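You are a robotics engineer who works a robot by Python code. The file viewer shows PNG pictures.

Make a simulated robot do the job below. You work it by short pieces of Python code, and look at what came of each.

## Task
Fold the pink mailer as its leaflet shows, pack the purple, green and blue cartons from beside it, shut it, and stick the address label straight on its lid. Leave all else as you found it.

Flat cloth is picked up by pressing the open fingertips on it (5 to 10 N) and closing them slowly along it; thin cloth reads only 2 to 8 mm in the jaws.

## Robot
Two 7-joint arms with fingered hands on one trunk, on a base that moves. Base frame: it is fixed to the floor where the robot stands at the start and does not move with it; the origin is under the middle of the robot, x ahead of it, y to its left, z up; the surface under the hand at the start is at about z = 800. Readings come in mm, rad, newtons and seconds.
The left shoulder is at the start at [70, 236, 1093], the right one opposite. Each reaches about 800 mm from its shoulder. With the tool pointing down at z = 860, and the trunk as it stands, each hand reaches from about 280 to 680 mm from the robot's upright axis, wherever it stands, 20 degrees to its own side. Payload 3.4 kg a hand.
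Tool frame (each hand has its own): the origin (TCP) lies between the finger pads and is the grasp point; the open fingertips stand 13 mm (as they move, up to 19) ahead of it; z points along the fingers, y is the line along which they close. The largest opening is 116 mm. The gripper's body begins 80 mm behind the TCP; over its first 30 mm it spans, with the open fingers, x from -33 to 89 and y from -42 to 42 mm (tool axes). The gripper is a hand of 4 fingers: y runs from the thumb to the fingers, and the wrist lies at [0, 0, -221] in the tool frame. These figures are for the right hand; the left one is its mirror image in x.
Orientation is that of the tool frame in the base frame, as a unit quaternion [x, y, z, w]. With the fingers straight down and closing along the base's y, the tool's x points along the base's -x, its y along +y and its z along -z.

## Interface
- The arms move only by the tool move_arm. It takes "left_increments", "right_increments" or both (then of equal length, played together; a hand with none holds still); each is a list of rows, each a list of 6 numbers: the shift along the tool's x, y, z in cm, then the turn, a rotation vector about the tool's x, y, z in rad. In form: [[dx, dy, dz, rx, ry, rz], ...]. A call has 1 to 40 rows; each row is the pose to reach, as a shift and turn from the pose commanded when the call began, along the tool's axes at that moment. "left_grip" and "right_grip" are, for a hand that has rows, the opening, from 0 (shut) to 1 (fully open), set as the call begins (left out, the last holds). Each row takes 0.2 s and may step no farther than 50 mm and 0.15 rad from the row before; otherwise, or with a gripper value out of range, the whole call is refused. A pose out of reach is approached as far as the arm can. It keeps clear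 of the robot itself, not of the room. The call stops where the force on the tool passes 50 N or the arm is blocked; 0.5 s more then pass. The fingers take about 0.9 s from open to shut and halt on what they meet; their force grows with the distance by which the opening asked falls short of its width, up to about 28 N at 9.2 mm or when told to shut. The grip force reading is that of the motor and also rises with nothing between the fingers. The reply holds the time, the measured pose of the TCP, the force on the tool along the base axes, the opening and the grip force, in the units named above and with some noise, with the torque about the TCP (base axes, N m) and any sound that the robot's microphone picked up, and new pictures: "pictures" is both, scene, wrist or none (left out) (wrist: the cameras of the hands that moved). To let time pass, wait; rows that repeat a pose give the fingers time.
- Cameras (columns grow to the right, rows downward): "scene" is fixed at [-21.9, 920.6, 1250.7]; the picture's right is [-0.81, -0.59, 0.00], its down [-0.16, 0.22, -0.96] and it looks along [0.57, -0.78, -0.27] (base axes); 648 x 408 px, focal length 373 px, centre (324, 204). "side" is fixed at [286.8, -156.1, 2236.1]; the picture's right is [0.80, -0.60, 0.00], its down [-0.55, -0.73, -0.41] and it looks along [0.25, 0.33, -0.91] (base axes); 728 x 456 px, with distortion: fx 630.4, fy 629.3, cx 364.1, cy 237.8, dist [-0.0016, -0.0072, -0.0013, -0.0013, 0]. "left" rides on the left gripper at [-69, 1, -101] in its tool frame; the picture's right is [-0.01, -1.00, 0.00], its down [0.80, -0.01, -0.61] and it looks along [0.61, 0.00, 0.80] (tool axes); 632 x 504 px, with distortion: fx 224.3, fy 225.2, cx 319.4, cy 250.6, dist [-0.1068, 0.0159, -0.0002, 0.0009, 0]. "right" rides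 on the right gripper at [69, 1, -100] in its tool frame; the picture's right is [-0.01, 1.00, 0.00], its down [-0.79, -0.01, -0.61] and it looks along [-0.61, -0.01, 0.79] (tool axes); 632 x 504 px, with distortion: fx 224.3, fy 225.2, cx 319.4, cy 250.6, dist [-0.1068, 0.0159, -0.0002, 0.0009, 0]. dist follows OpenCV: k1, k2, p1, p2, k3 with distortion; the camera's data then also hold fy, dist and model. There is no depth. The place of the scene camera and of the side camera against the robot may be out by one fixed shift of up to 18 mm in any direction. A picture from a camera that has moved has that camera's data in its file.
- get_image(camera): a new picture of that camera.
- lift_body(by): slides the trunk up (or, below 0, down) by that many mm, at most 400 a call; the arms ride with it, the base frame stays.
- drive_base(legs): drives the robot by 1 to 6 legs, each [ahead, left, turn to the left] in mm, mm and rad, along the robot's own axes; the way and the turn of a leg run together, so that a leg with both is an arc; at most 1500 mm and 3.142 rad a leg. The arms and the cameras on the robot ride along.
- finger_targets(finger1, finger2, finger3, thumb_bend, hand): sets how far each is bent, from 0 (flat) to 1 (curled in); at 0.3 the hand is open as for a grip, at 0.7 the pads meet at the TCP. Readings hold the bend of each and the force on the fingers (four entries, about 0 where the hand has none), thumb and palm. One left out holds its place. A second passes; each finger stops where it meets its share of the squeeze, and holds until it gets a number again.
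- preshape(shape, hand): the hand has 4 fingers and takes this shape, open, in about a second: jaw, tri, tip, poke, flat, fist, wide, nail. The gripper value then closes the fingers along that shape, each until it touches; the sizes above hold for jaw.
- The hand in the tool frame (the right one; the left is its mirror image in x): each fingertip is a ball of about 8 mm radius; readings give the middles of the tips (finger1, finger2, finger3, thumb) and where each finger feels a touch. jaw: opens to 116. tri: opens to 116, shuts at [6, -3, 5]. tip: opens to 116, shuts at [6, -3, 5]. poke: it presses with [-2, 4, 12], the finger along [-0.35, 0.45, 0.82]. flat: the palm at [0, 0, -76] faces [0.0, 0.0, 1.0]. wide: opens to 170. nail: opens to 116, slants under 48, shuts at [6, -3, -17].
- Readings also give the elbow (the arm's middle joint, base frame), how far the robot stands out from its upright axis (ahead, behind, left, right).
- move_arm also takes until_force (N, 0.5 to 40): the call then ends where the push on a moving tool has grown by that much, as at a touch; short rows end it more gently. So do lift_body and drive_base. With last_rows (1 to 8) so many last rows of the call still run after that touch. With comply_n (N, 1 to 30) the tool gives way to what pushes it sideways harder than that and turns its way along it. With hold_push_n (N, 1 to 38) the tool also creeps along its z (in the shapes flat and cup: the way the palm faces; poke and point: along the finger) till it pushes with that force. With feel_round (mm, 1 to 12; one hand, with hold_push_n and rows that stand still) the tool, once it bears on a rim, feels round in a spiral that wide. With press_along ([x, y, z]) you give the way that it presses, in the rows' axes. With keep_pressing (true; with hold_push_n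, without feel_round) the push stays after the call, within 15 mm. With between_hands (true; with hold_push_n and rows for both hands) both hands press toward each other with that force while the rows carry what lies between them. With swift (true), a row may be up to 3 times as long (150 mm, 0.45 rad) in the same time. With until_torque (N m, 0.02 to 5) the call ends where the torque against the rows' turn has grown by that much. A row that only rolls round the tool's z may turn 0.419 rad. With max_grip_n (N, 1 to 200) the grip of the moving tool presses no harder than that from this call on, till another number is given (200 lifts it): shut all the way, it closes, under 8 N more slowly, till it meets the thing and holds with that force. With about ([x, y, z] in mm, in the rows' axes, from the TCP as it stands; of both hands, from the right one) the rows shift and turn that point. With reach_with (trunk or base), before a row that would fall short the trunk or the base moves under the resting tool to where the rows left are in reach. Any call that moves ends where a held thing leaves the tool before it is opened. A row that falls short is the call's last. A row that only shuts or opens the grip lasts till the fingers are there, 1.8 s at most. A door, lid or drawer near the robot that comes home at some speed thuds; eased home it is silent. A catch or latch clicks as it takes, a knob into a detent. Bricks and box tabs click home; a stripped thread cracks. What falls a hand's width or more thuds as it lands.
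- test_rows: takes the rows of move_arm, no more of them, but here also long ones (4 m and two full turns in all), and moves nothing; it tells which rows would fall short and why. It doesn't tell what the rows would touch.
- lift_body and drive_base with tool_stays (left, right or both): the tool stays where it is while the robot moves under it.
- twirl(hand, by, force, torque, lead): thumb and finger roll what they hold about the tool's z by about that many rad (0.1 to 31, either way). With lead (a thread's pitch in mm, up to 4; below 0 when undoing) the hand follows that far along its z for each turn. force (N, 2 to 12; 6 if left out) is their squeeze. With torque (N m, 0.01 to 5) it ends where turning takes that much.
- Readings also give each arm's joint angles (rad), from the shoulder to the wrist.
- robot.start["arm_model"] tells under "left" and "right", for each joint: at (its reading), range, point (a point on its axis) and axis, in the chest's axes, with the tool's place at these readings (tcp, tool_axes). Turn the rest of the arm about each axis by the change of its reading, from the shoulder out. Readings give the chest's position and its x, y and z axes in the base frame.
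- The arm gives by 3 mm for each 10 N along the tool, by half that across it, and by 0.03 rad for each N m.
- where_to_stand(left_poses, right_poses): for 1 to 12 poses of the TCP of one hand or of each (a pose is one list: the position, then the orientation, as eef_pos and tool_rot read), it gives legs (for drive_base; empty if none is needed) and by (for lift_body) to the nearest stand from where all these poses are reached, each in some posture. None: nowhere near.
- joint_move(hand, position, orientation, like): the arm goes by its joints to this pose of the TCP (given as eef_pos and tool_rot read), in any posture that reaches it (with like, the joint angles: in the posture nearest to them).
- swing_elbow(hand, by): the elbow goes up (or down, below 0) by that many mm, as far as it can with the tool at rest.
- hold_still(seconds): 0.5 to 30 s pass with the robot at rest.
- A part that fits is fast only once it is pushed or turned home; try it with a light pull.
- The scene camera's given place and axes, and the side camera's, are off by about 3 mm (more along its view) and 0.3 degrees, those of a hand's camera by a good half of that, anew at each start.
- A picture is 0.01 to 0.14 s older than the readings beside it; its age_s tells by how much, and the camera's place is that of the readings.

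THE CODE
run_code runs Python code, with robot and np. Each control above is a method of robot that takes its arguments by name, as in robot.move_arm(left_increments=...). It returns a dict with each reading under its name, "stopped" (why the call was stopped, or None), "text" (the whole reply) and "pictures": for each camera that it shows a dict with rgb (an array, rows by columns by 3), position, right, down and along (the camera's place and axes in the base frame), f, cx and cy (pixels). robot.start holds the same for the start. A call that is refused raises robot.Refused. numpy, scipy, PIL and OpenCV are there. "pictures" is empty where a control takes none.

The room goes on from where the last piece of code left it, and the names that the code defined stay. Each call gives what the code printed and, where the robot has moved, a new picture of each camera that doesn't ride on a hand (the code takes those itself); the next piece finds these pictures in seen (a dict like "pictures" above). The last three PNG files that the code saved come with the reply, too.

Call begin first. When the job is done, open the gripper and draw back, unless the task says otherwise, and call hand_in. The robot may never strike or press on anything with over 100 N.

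Request:
begin()

```text
The code runs in /workdir/runs/start0.
time: 0.0
left_eef_pos: [431.5, 353.6, 1063.8]
left_tool_rot: [0.001, 1.0, -0.002, 0.0]
left_wrist_force: [-0.3, 0.6, 0.6]
left_torque: [0.01, 0.03, 0.0]
left_grip_width: 116.0
left_finger_force: 0.0
left_shape: jaw
left_bend: [0.3, 0.3, 0.3, 0.3]
left_finger forces: [0.1, 0.0, 0.0, 0.0, 0.1, 0.0]
left_fingertips: [[-19.2, 65.3, 5.0], [19.5, 66.5, 4.7], [18.4, -65.9, 4.6], [-19.4, -66.4, 5.0]]
left_joint angles: [2.021, 1.183, -1.511, 1.707, 1.82, -2.012, 2.155]
left_elbow: [182.6, 477.2, 1151.9]
right_eef_pos: [565.8, -69.2, 1032.4]
right_tool_rot: [0.0, 1.0, -0.001, -0.001]
right_wrist_force: [-0.2, 0.5, 0.1]
right_torque: [-0.01, 0.01, 0.01]
right_grip_width: 115.8
right_finger_force: 0.1
right_shape: jaw
right_bend: [0.3, 0.3, 0.3, 0.3]
right_finger forces: [0.0, 0.0, 0.1, 0.0, 0.0, 0.0]
right_fingertips: [[18.9, 65.9, 4.6], [-18.6, 66.1, 4.7], [-18.9, -65.9, 5.8], [18.4, -65.7, 4.9]]
right_joint angles: [1.66, 0.115, -1.086, 0.915, 1.323, -2.014, -0.806]
right_elbow: [340.0, -244.0, 1132.1]
trunk travel left (down, up): [-600.0, 340.0]
robot x, y, heading: [-1.8, 2.6, -0.003]
stands out: [616.0, 263.0, 543.0, 319.0]
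chest position: [3.6, 1.7, 1094.1]
chest axes: [[1.0, 0.0, -0.003], [0.0, 1.0, -0.0012], [0.003, 0.0012, 1.0]]
at 0 s; pictures: scene, side
```

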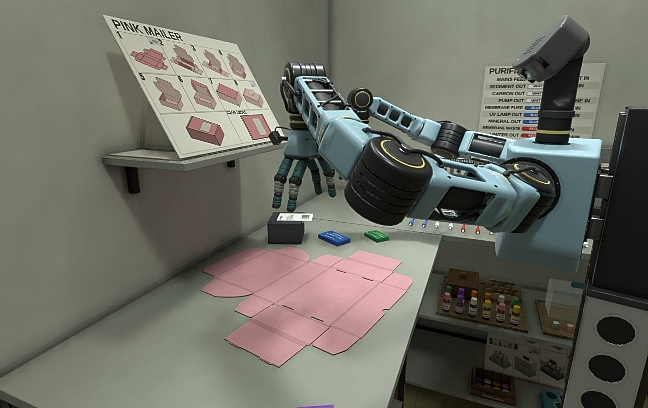

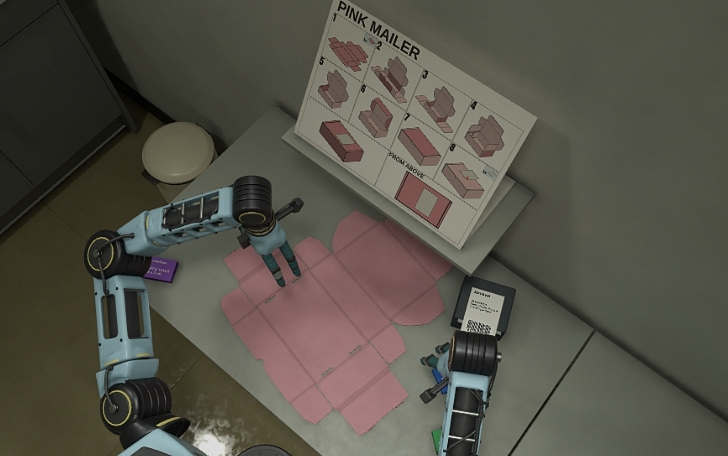

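```python
import numpy as np, cv2, json
from PIL import Image
print(robot.start.keys())
print(robot.start['arm_model'])
P={}
for c in ['scene','side','left','right']:
    r=robot.get_image(camera=c)
    print(r['text'])
    for k,v in r['pictures'].items():
        P[k]=v
        print(k,{a:b for a,b in v.items() if a!='rgb'})
Image.fromarray(P['left']['rgb']).resize((1264,1008),Image.LANCZOS).save('l.png')
Image.fromarray(P['right']['rgb']).resize((1264,1008),Image.LANCZOS).save('r.png')
Image.fromarray(P['side']['rgb'][0:270,280:560]).resize((1400,1350),Image.LANCZOS).save('s.png')
```

```text
dict_keys(['stopped', 'text', 'time', 'left_eef_pos', 'left_tool_rot', 'left_wrist_force', 'left_torque', 'left_grip_width', 'left_finger_force', 'left_shape', 'left_bend', 'left_finger forces', 'left_fingertips', 'left_joint angles', 'left_elbow', 'right_eef_pos', 'right_tool_rot', 'right_wrist_force', 'right_torque', 'right_grip_width', 'right_finger_force', 'right_shape', 'right_bend', 'right_finger forces', 'right_fingertips', 'right_joint angles', 'right_elbow', 'trunk travel left (down, up)', 'robot x, y, heading', 'stands out', 'chest position', 'chest axes', 'pictures', 'arm_model'])
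{'left': {'at': [2.02039, 1.18281, -1.51128, 1.70641, 1.8202, -2.01219, 2.15566], 'range': [[-1.15192, 2.96706], [-0.40143, 2.56563], [-2.56563, 2.56563], [0.03491, 2.51327], [-2.86234, 2.86234], [-2.00713, 2.00713], [-3.00197, 3.00197]], 'point': [[66.7, 167.9, 0.5], [66.7, 234.8, 0.6], [94.6, 310.7, 14.2], [182.8, 477.0, 59.2], [268.6, 453.3, 107.5], [423.7, 350.1, 196.4], [424.0, 350.2, 141.4]], 'axis': [[0.0, -1.0, -0.0012], [-0.4373, -0.0011, 0.8993], [-0.3403, -0.9255, -0.1666], [0.486, -0.0214, -0.8737], [-0.7516, 0.4999, -0.4304], [-0.5521, -0.8337, -0.0041], [-0.0051, -0.0015, 1.0]], 'slides': [False, False, False, False, False, False, False], 'tcp': [424.9, 350.5, -25.1], 'tool_axes': [[-1.0, 0.0, -0.0051], [0.0, 1.0, 0.0015], [0.0051, 0.0015, -1.0]]}, 'right': {'at': [1.65981, 0.11606, -1.0849, 0.91455, 1.32348, -2.01376, -0.80704], 'range': [[-1.15192, 2.96706], [-0.40143, 2.56563], [-2.56563, 2.56563], [0.03491, 2.51327], [-2.86234, 2.86234], [-2.00713, 2.00713], [-3.00197, 3.00197]], 'point': [[66.7, -170.5, 0.1], [66.7, -237.4, 0.0], [147.8, -246.9, 7.5], [338.9, -243.9, 38.6], [423.5, -201.3, 74.3], [557.7, -72.3, 163.6], [558.0, -72.3, 108.6]], 'axis': [[0.0, -1.0, -0.0012], [0.092, 0.0012, -0.9958], [0.9891, -0.1159, 0.0912], [-0.1351, -0.4649, 0.875], [0.6502, 0.6247, 0.4324], [0.6918, -0.7221, 0.0029], [0.005, 0.0008, -1.0]], 'slides': [False, False, False, False, False, False, False], 'tcp': [558.8, -72.2, -57.9], 'tool_axes': [[-1.0, -0.0002, -0.005], [-0.0002, 1.0, 0.0008], [0.005, 0.0008, -1.0]]}}
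taken
scene {'position': array([ -21.9,  920.6, 1250.7]), 'right': array([-0.8053, -0.5929,  0.    ]), 'down': array([-0.159 ,  0.216 , -0.9634]), 'along': array([ 0.5711, -0.7758, -0.2682]), 'f': 373.2, 'cx': 324.0, 'cy': 204.0, 'age_s': 0.019}
taken
side {'position': array([ 286.8, -156.1, 2236.1]), 'right': array([ 0.7973, -0.6036,  0.    ]), 'down': array([-0.5503, -0.7269, -0.4109]), 'along': array([ 0.248 ,  0.3276, -0.9117]), 'f': 630.4, 'cx': 364.1, 'cy': 237.8, 'fy': 629.3, 'dist': array([-0.0016, -0.0072, -0.0013, -0.0013,  0.    ]), 'model': 'radial', 'age_s': 0.016}
taken
left {'position': array([ 501. ,  354.5, 1165.2]), 'right': array([ 0.0098, -1.    ,  0.0035]), 'down': array([-0.7944, -0.0056,  0.6074]), 'along': array([-0.6074, -0.0088, -0.7944]), 'f': 224.3, 'cx': 319.4, 'cy': 250.6, 'fy': 225.2, 'dist': array([-0.1068,  0.0159, -0.0002,  0.0009,  0.    ]), 'model': 'radial', 'age_s': 0.042}
taken
right {'position': array([ 495.9,  -68.5, 1132.3]), 'right': array([ 0.0087,  1.    , -0.0015]), 'down': array([ 0.7953, -0.0061,  0.6062]), 'along': array([ 0.6062, -0.0065, -0.7953]), 'f': 224.3, 'cx': 319.4, 'cy': 250.6, 'fy': 225.2, 'dist': array([-0.1068,  0.0159, -0.0002,  0.0009,  0.    ]), 'model': 'radial', 'age_s': 0.028}
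at 0 s; pictures: l.png, r.png, s.png
```

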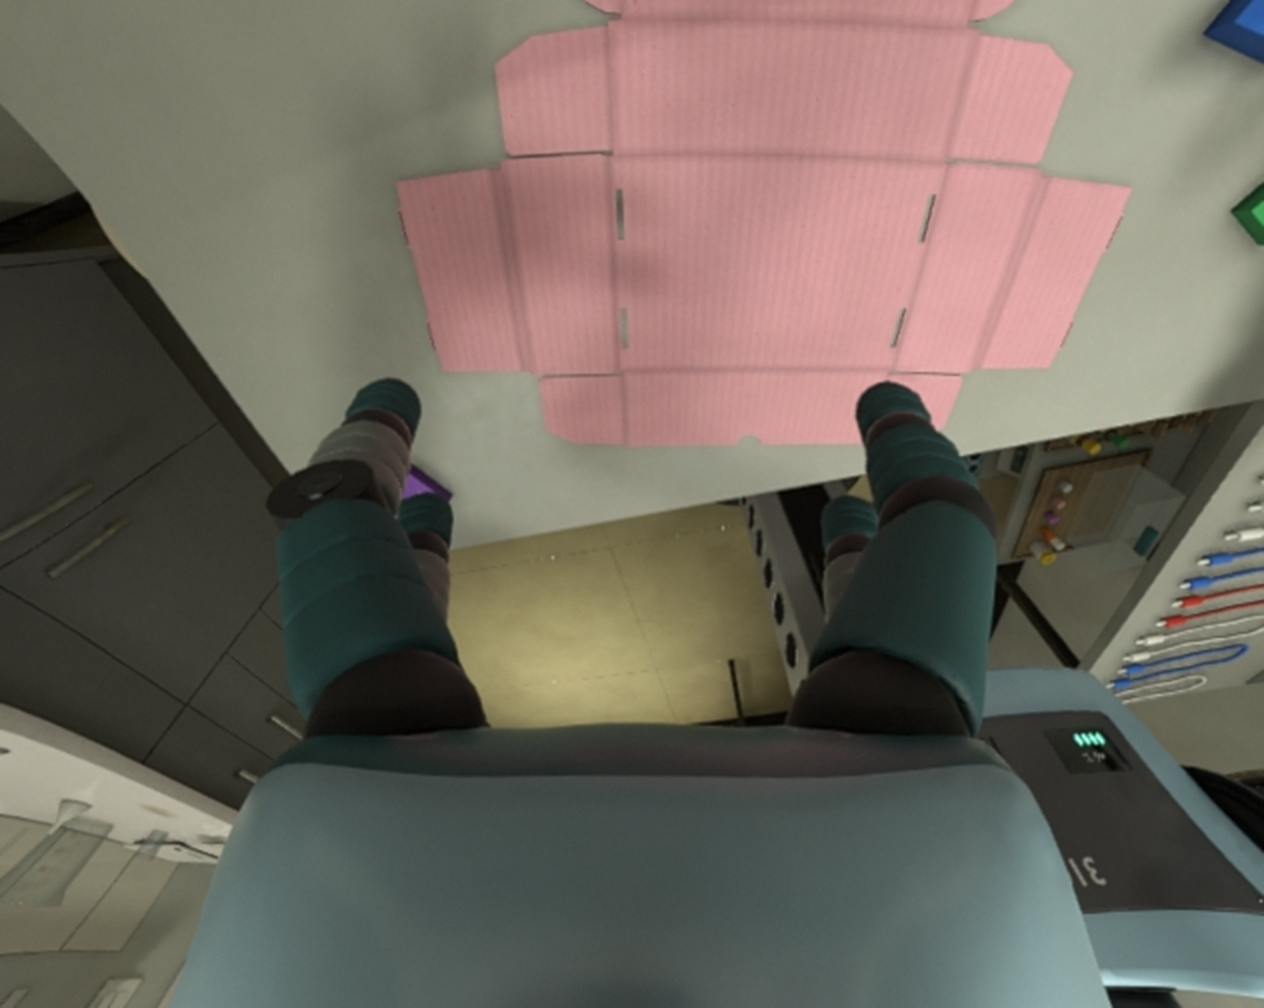

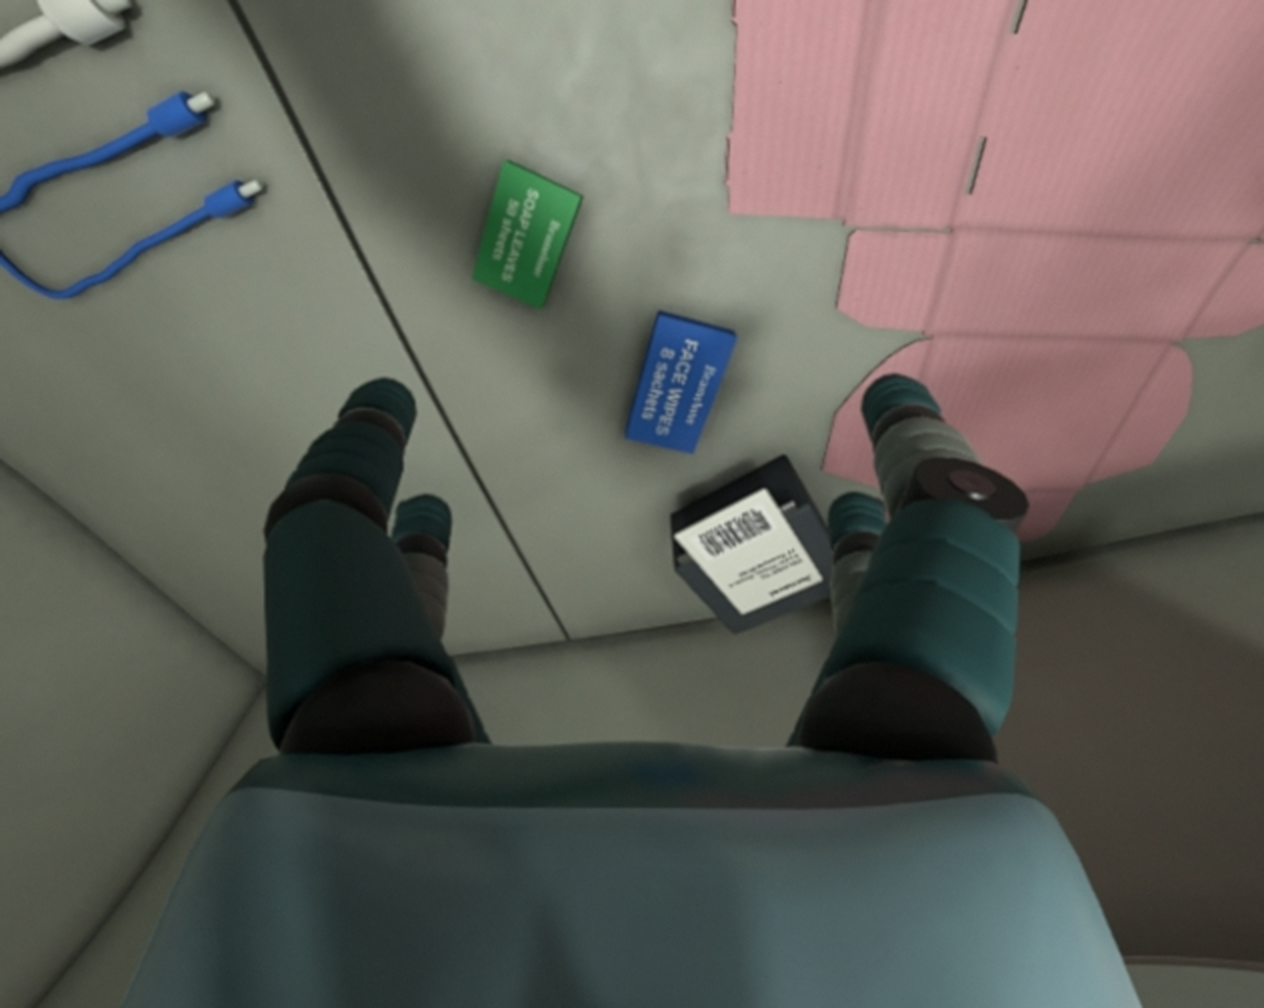

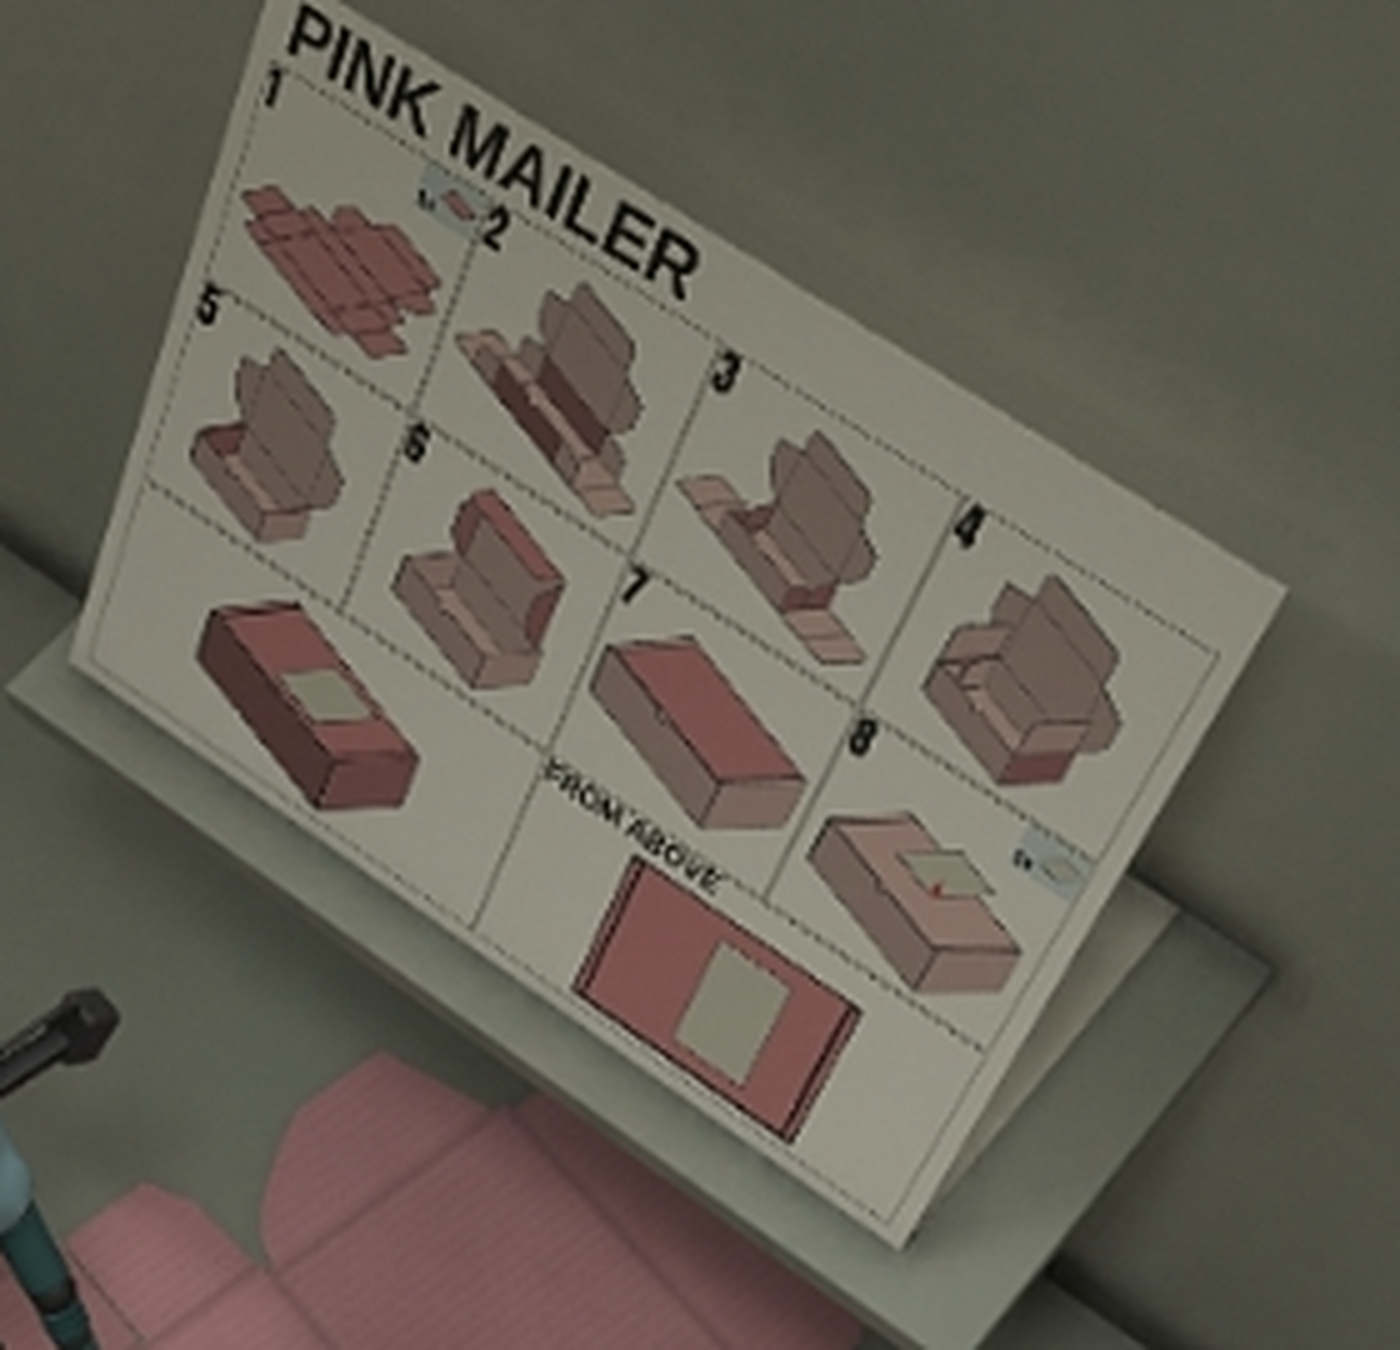

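```python
import numpy as np, cv2, time
from PIL import Image, ImageDraw
from scipy.spatial.transform import Rotation as Rot, Slerp
np.set_printoptions(precision=2,suppress=True,linewidth=160)
def camK(c):
    K=np.array([[c['f'],0,c['cx']],[0,c.get('fy',c['f']),c['cy']],[0,0,1.]])
    d=np.array(c.get('dist',np.zeros(5)),float)
    R=np.array([c['right'],c['down'],c['along']],float)
    return K,d,R,np.array(c['position'],float)
def proj(c,X):
    K,d,R,p=camK(c); X=np.atleast_2d(np.array(X,float))
    Y=(X-p)@R.T
    z=np.where(Y[:,2]>1e-3,Y[:,2],np.nan)
    x=Y[:,0]/z;y=Y[:,1]/z;r2=x*x+y*y
    k=1+d[0]*r2+d[1]*r2**2+d[4]*r2**3
    xd=x*k+2*d[2]*x*y+d[3]*(r2+2*x*x); yd=y*k+d[2]*(r2+2*y*y)+2*d[3]*x*y
    return np.stack([K[0,0]*xd+K[0,2],K[1,1]*yd+K[1,2]],1)
def ray(c,uv):
    K,d,R,p=camK(c)
    uv=np.array(uv,float).reshape(-1,1,2)
    n=cv2.undistortPointsIter(uv,K,d,None,None,(cv2.TERM_CRITERIA_COUNT|cv2.TERM_CRITERIA_EPS,100,1e-9)).reshape(-1,2)
    v=np.c_[n,np.ones(len(n))]@R
    return p,v/np.linalg.norm(v,axis=1,keepdims=True)
def bp(c,uv,z=800):
    p,v=ray(c,uv); t=(z-p[2])/v[:,2]
    return p+v*t[:,None]
def tri(obs):
    A=np.zeros((3,3));b=np.zeros(3);L=[]
    for c,uv in obs:
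        p,v=ray(c,uv);v=v[0];M=np.eye(3)-np.outer(v,v);A+=M;b+=M@p;L.append((M,p))
    X=np.linalg.solve(A,b)
    return X,[round(float(np.linalg.norm(M@(X-p))),1) for M,p in L]
def ortho(c,x0,x1,y0,y1,z=800,s=2,grid=50,T=None):
    # up = +x, left = +y
    xs=np.arange(x1,x0,-1/s);ys=np.arange(y1,y0,-1/s)
    X,Y=np.meshgrid(xs,ys,indexing='ij')
    Pn=np.stack([X.ravel(),Y.ravel(),np.full(X.size,z)],1)
    if T is not None: Pn=T(Pn)
    uv=np.nan_to_num(proj(c,Pn),nan=-10).reshape(X.shape+(2,)).astype(np.float32)
    im=cv2.remap(np.ascontiguousarray(c['rgb']),uv[...,0],uv[...,1],cv2.INTER_CUBIC)
    if grid:
        o=im.copy()
        for x in np.arange(np.ceil(x0/grid)*grid,x1,grid):
            r=int(round((x1-x)*s));cv2.line(o,(0,r),(im.shape[1],r),(255,255,0),1)
        for y in np.arange(np.ceil(y0/grid)*grid,y1,grid):
            r=int(round((y1-y)*s));cv2.line(o,(r,0),(r,im.shape[0]),(255,255,0),1)
        im=cv2.addWeighted(o,.25,im,.75,0)
        for x in np.arange(np.ceil(x0/grid)*grid,x1,grid):
            r=int(round((x1-x)*s));cv2.putText(im,str(int(x)),(2,r-2),0,.45,(255,255,0),1)
        for y in np.arange(np.ceil(y0/grid)*grid,y1,grid):
            r=int(round((y1-y)*s));cv2.putText(im,str(int(y)),(r+2,12),0,.45,(255,255,0),1)
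    return im
def save(im,n): Image.fromarray(im).save(n)
P0=dict(P)
save(ortho(P['left'],200,850,-150,700,800,1.6),'a.png')
save(ortho(P['side'],200,950,-250,750,800,1.4),'b.png')
save(ortho(P['right'],200,950,-350,550,800,1.5),'c.png')
```

```text
at 0 s; pictures: a.png, b.png, c.png
```

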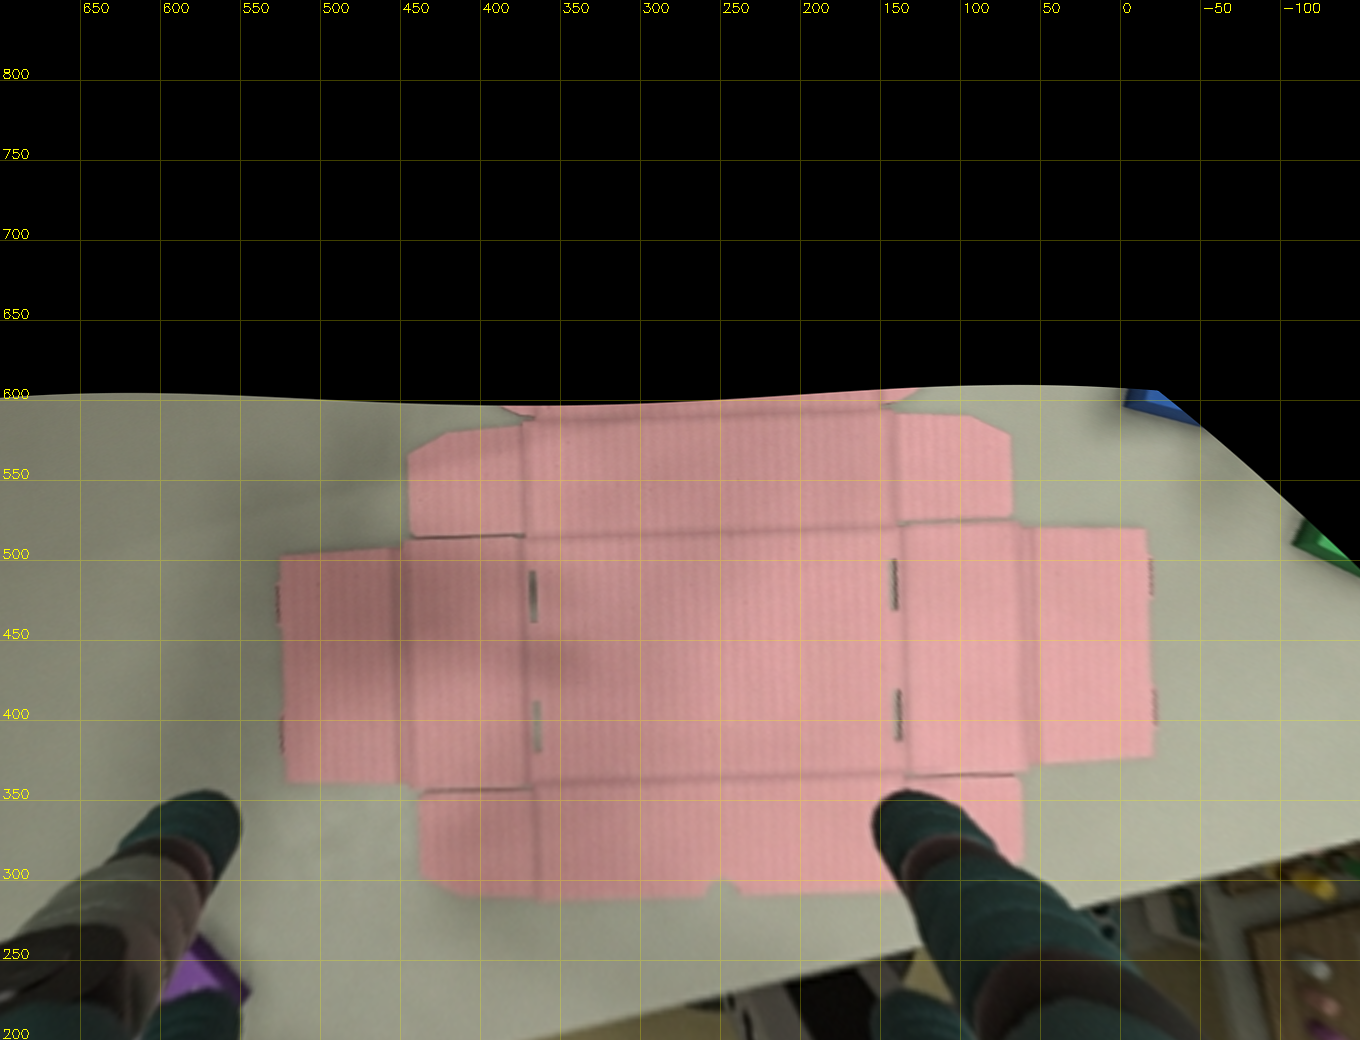

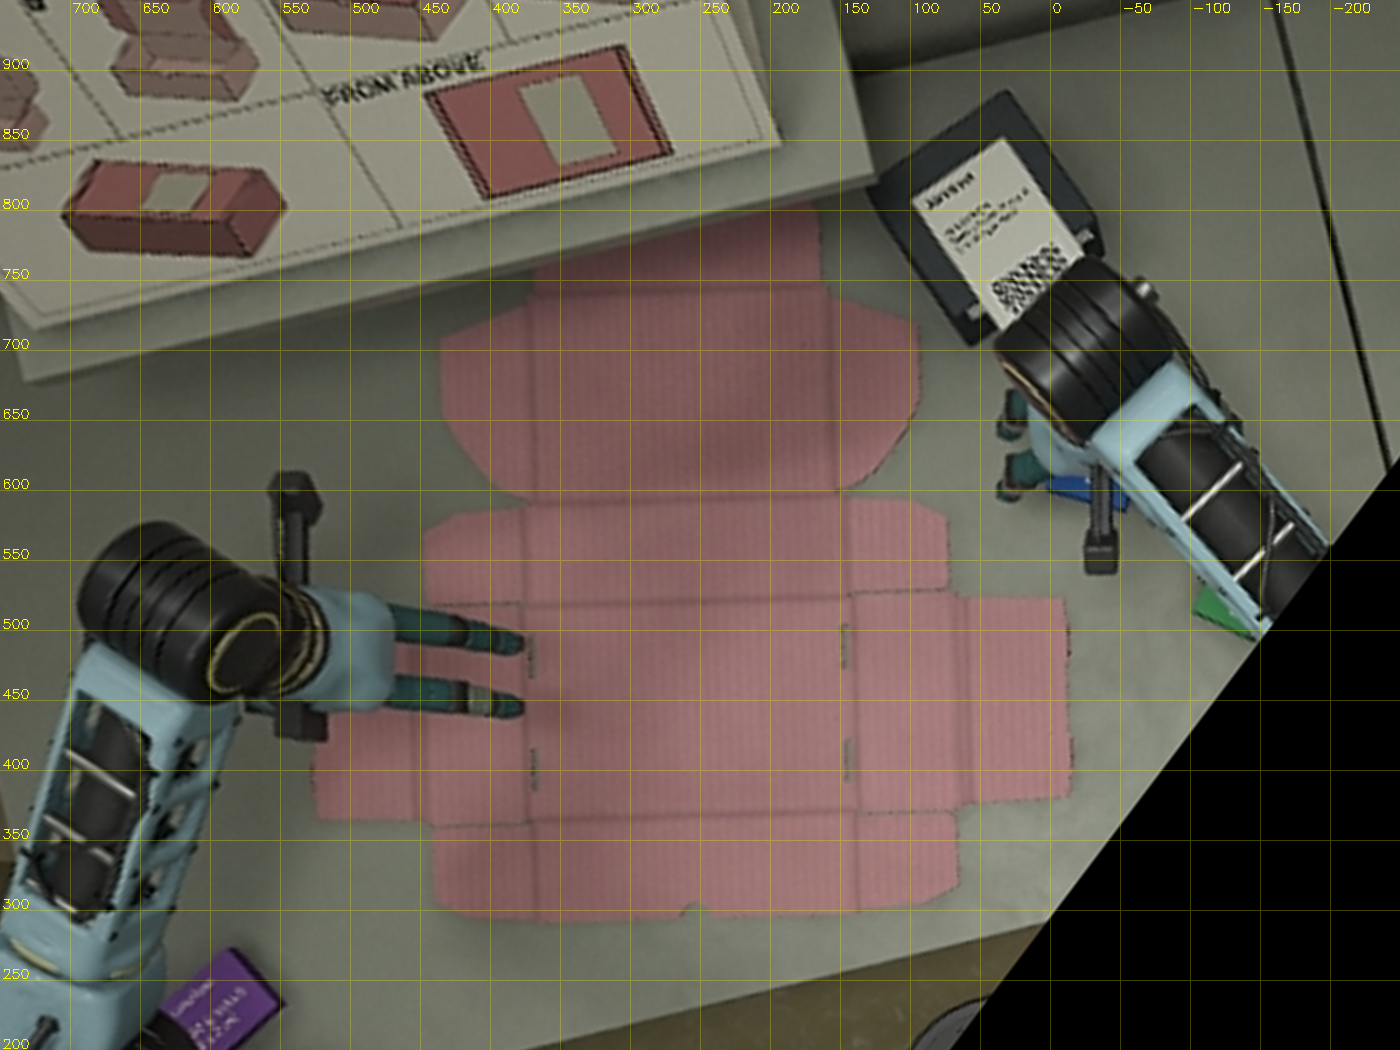

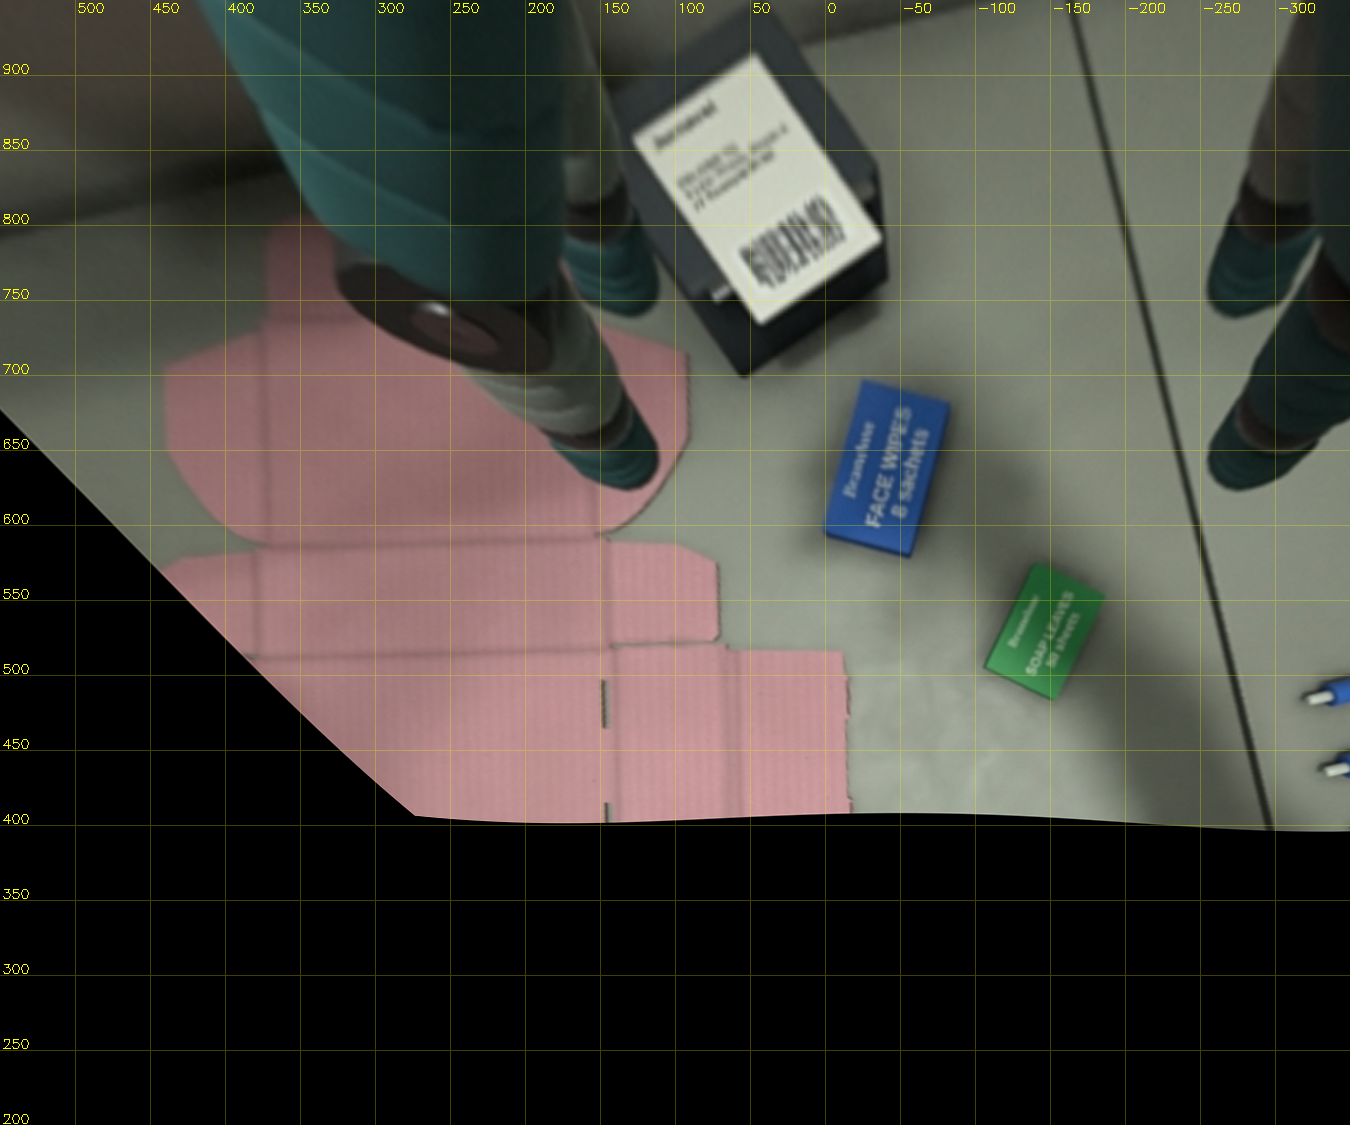

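```python
def crop(c,u0,u1,v0,v1,s,name,step=20,gain=1.0):
    im=c['rgb'][v0:v1,u0:u1]
    im=cv2.resize(im,None,fx=s,fy=s,interpolation=cv2.INTER_CUBIC)
    if gain!=1: im=np.clip(im.astype(float)*gain,0,255).astype(np.uint8)
    im=np.ascontiguousarray(im)
    if step:
        for u in range((u0//step+1)*step,u1,step):
            x=int((u-u0+.5)*s);cv2.line(im,(x,0),(x,8),(255,255,0),1);cv2.putText(im,str(u),(x-12,22),0,.4,(255,255,0),1)
        for v in range((v0//step+1)*step,v1,step):
            y=int((v-v0+.5)*s);cv2.line(im,(0,y),(8,y),(255,255,0),1);cv2.putText(im,str(v),(10,y+4),0,.4,(255,255,0),1)
    if name: save(im,name)
    return im
crop(P['scene'],80,320,0,200,5,'a.png')
crop(P['scene'],180,440,195,408,5,'b.png')
crop(P['side'],260,560,80,360,4,'c.png',gain=1.5)
```

```text
at 0 s; pictures: a.png, b.png, c.png
```

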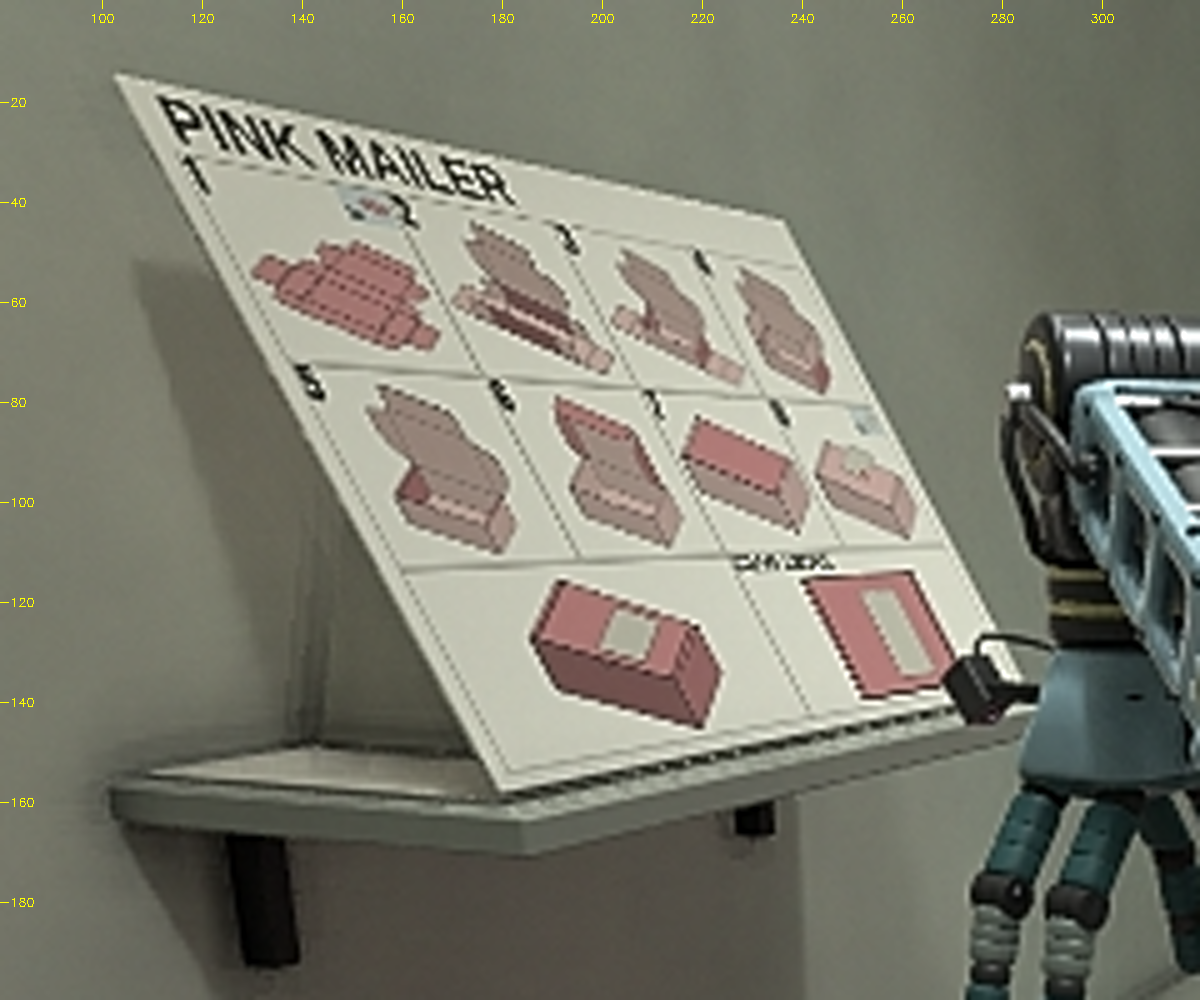

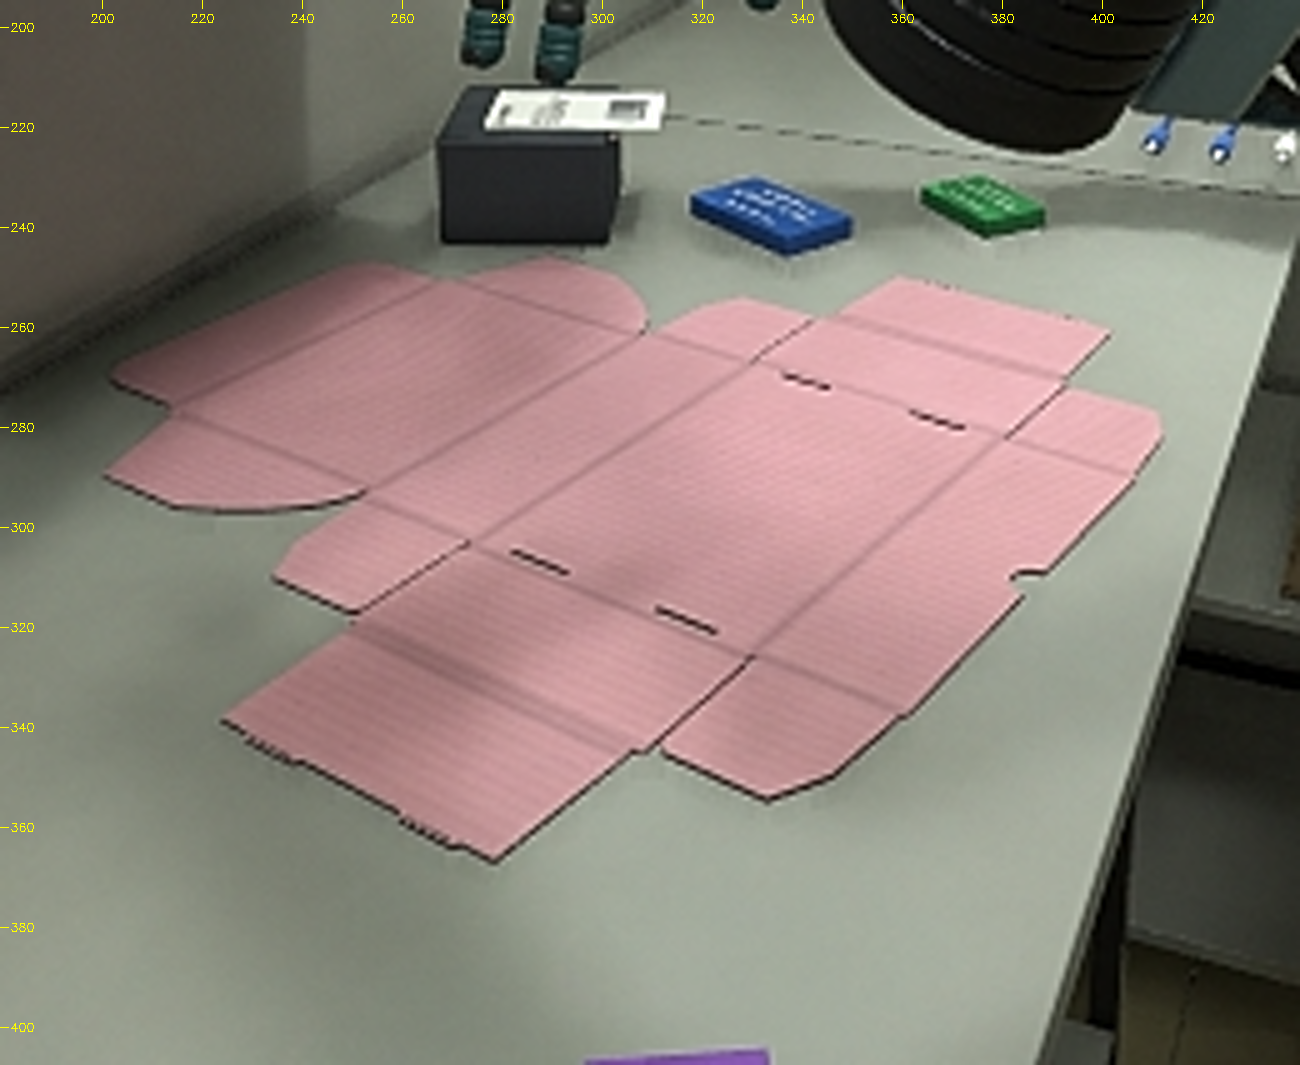

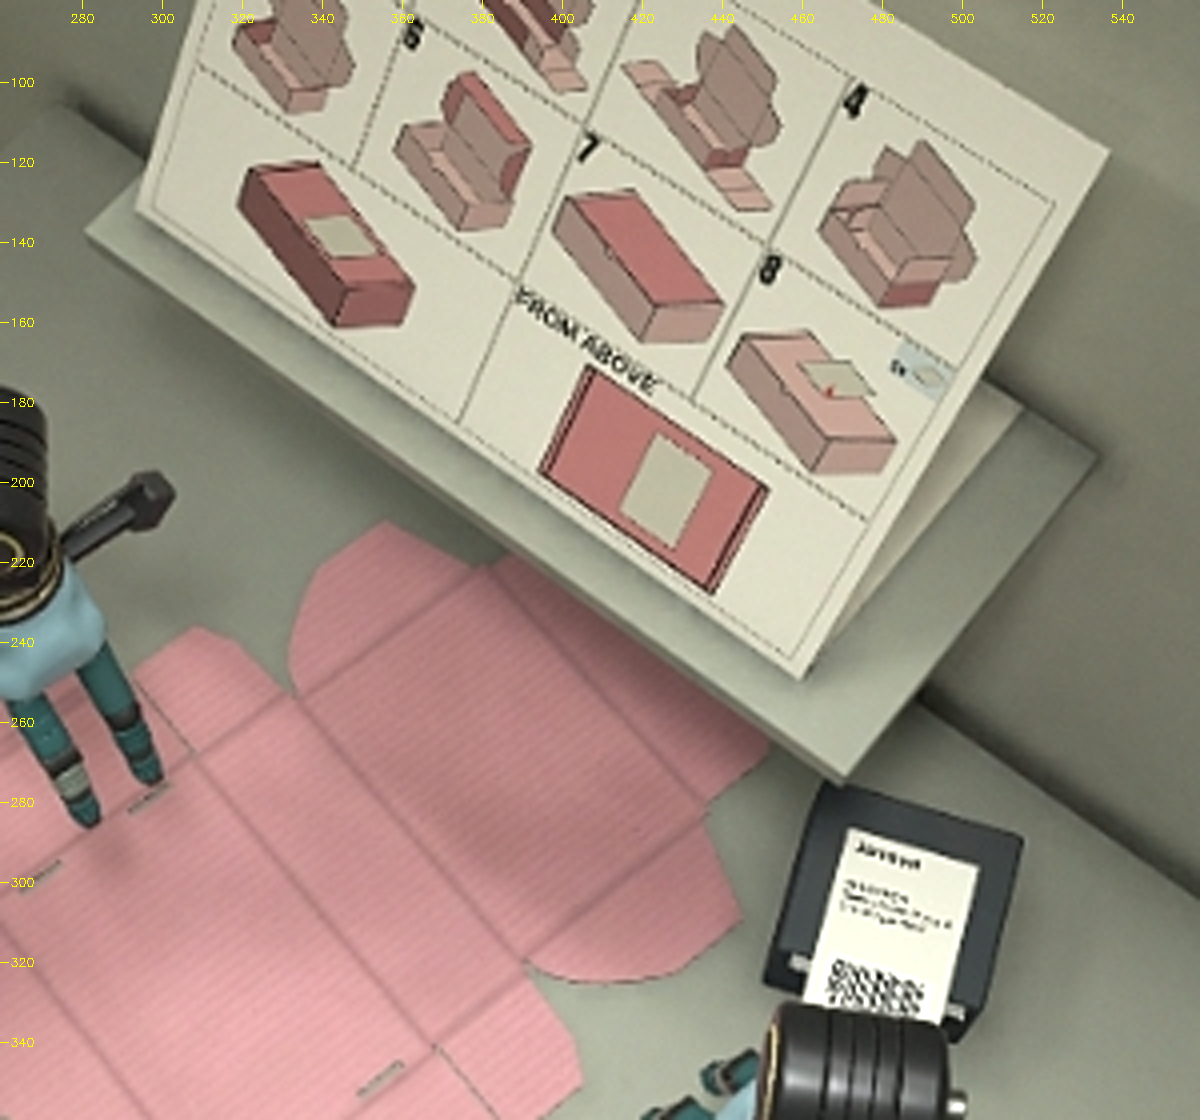

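```python
sc,sd=P['scene'],P['side']
print('shelf FL',tri([(sc,(184.5,163.5)),(sd,(281,137))]))
print('leaf BL',tri([(sc,(180,157.5)),(sd,(293,131.5))]))
print('leaf TR',tri([(sc,(236,43.5)),(sd,(536.5,117))]))
X,_=tri([(sc,(184.5,163.5)),(sd,(281,137))])
print('shelf FR',bp(sd,[(470.5,274),(534,193.5)],X[2]))
print('shelf BL',bp(sc,[(101.5,157)],X[2]))
print('slot',tri([(sc,(287,307)),(sd,(296.5,279)),(P['left'],(309.7,106.5))]))
print('slot',tri([(sc,(340.5,270.5)),(sd,(354.5,349)),(P['left'],(464,108.5)),(P['right'],(488.7,82))]))
print('label',tri([(sc,(276.5,219.5)),(sd,(471.5,286.3)),(P['right'],(412,289))]))
print('label',tri([(sc,(280,213)),(sd,(504,296)),(P['right'],(370.5,307))]))
print('label',tri([(sc,(311.5,219.5)),(P['right'],(382.5,244))]))
print('label',tri([(sc,(312.5,213)),(P['right'],(336.5,268))]))
print('wall',bp(sd,[(490,253),(558,303),(727,420),(275,104)]))
print('tableedge',bp(sd,[(150,307),(315,452)]),bp(sc,[(388,405),(438,245)]))
```

```text
shelf FL (array([ 587.3 ,  524.1 , 1138.06]), [0.8, 0.8])
leaf BL (array([ 612.45,  515.77, 1145.79]), [1.1, 1.1])
leaf TR (array([ 858.22,  145.96, 1405.25]), [1.1, 1.1])
shelf FR [[ 698.83   59.62 1138.06]
 [ 910.97  112.42 1138.06]]
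shelf BL [[ 799.68  575.84 1138.06]]
slot (array([480.68, 369.57, 805.36]), [4.6, 1.1, 3.8])
slot (array([486.17, 146.11, 806.51]), [5.3, 1.9, 1.7, 6.2])
label (array([778.86,  87.19, 876.55]), [4.0, 0.4, 3.9])
label (array([823.56,  23.29, 875.58]), [3.0, 1.5, 3.2])
label (array([685.41,  21.13, 877.05]), [5.1, 5.1])
label (array([731.92, -42.93, 874.87]), [4.8, 4.8])
wall [[ 900.8   138.92  800.  ]
 [ 943.62  -56.63  800.  ]
 [1051.29 -481.1   800.  ]
 [ 726.34  831.85  800.  ]]
tableedge [[161.99 522.84 800.  ]
 [284.59  17.01 800.  ]] [[ 177.01  484.75  800.  ]
 [ 348.79 -203.84  800.  ]]
at 0 s; pictures: none, as the robot has not moved
```

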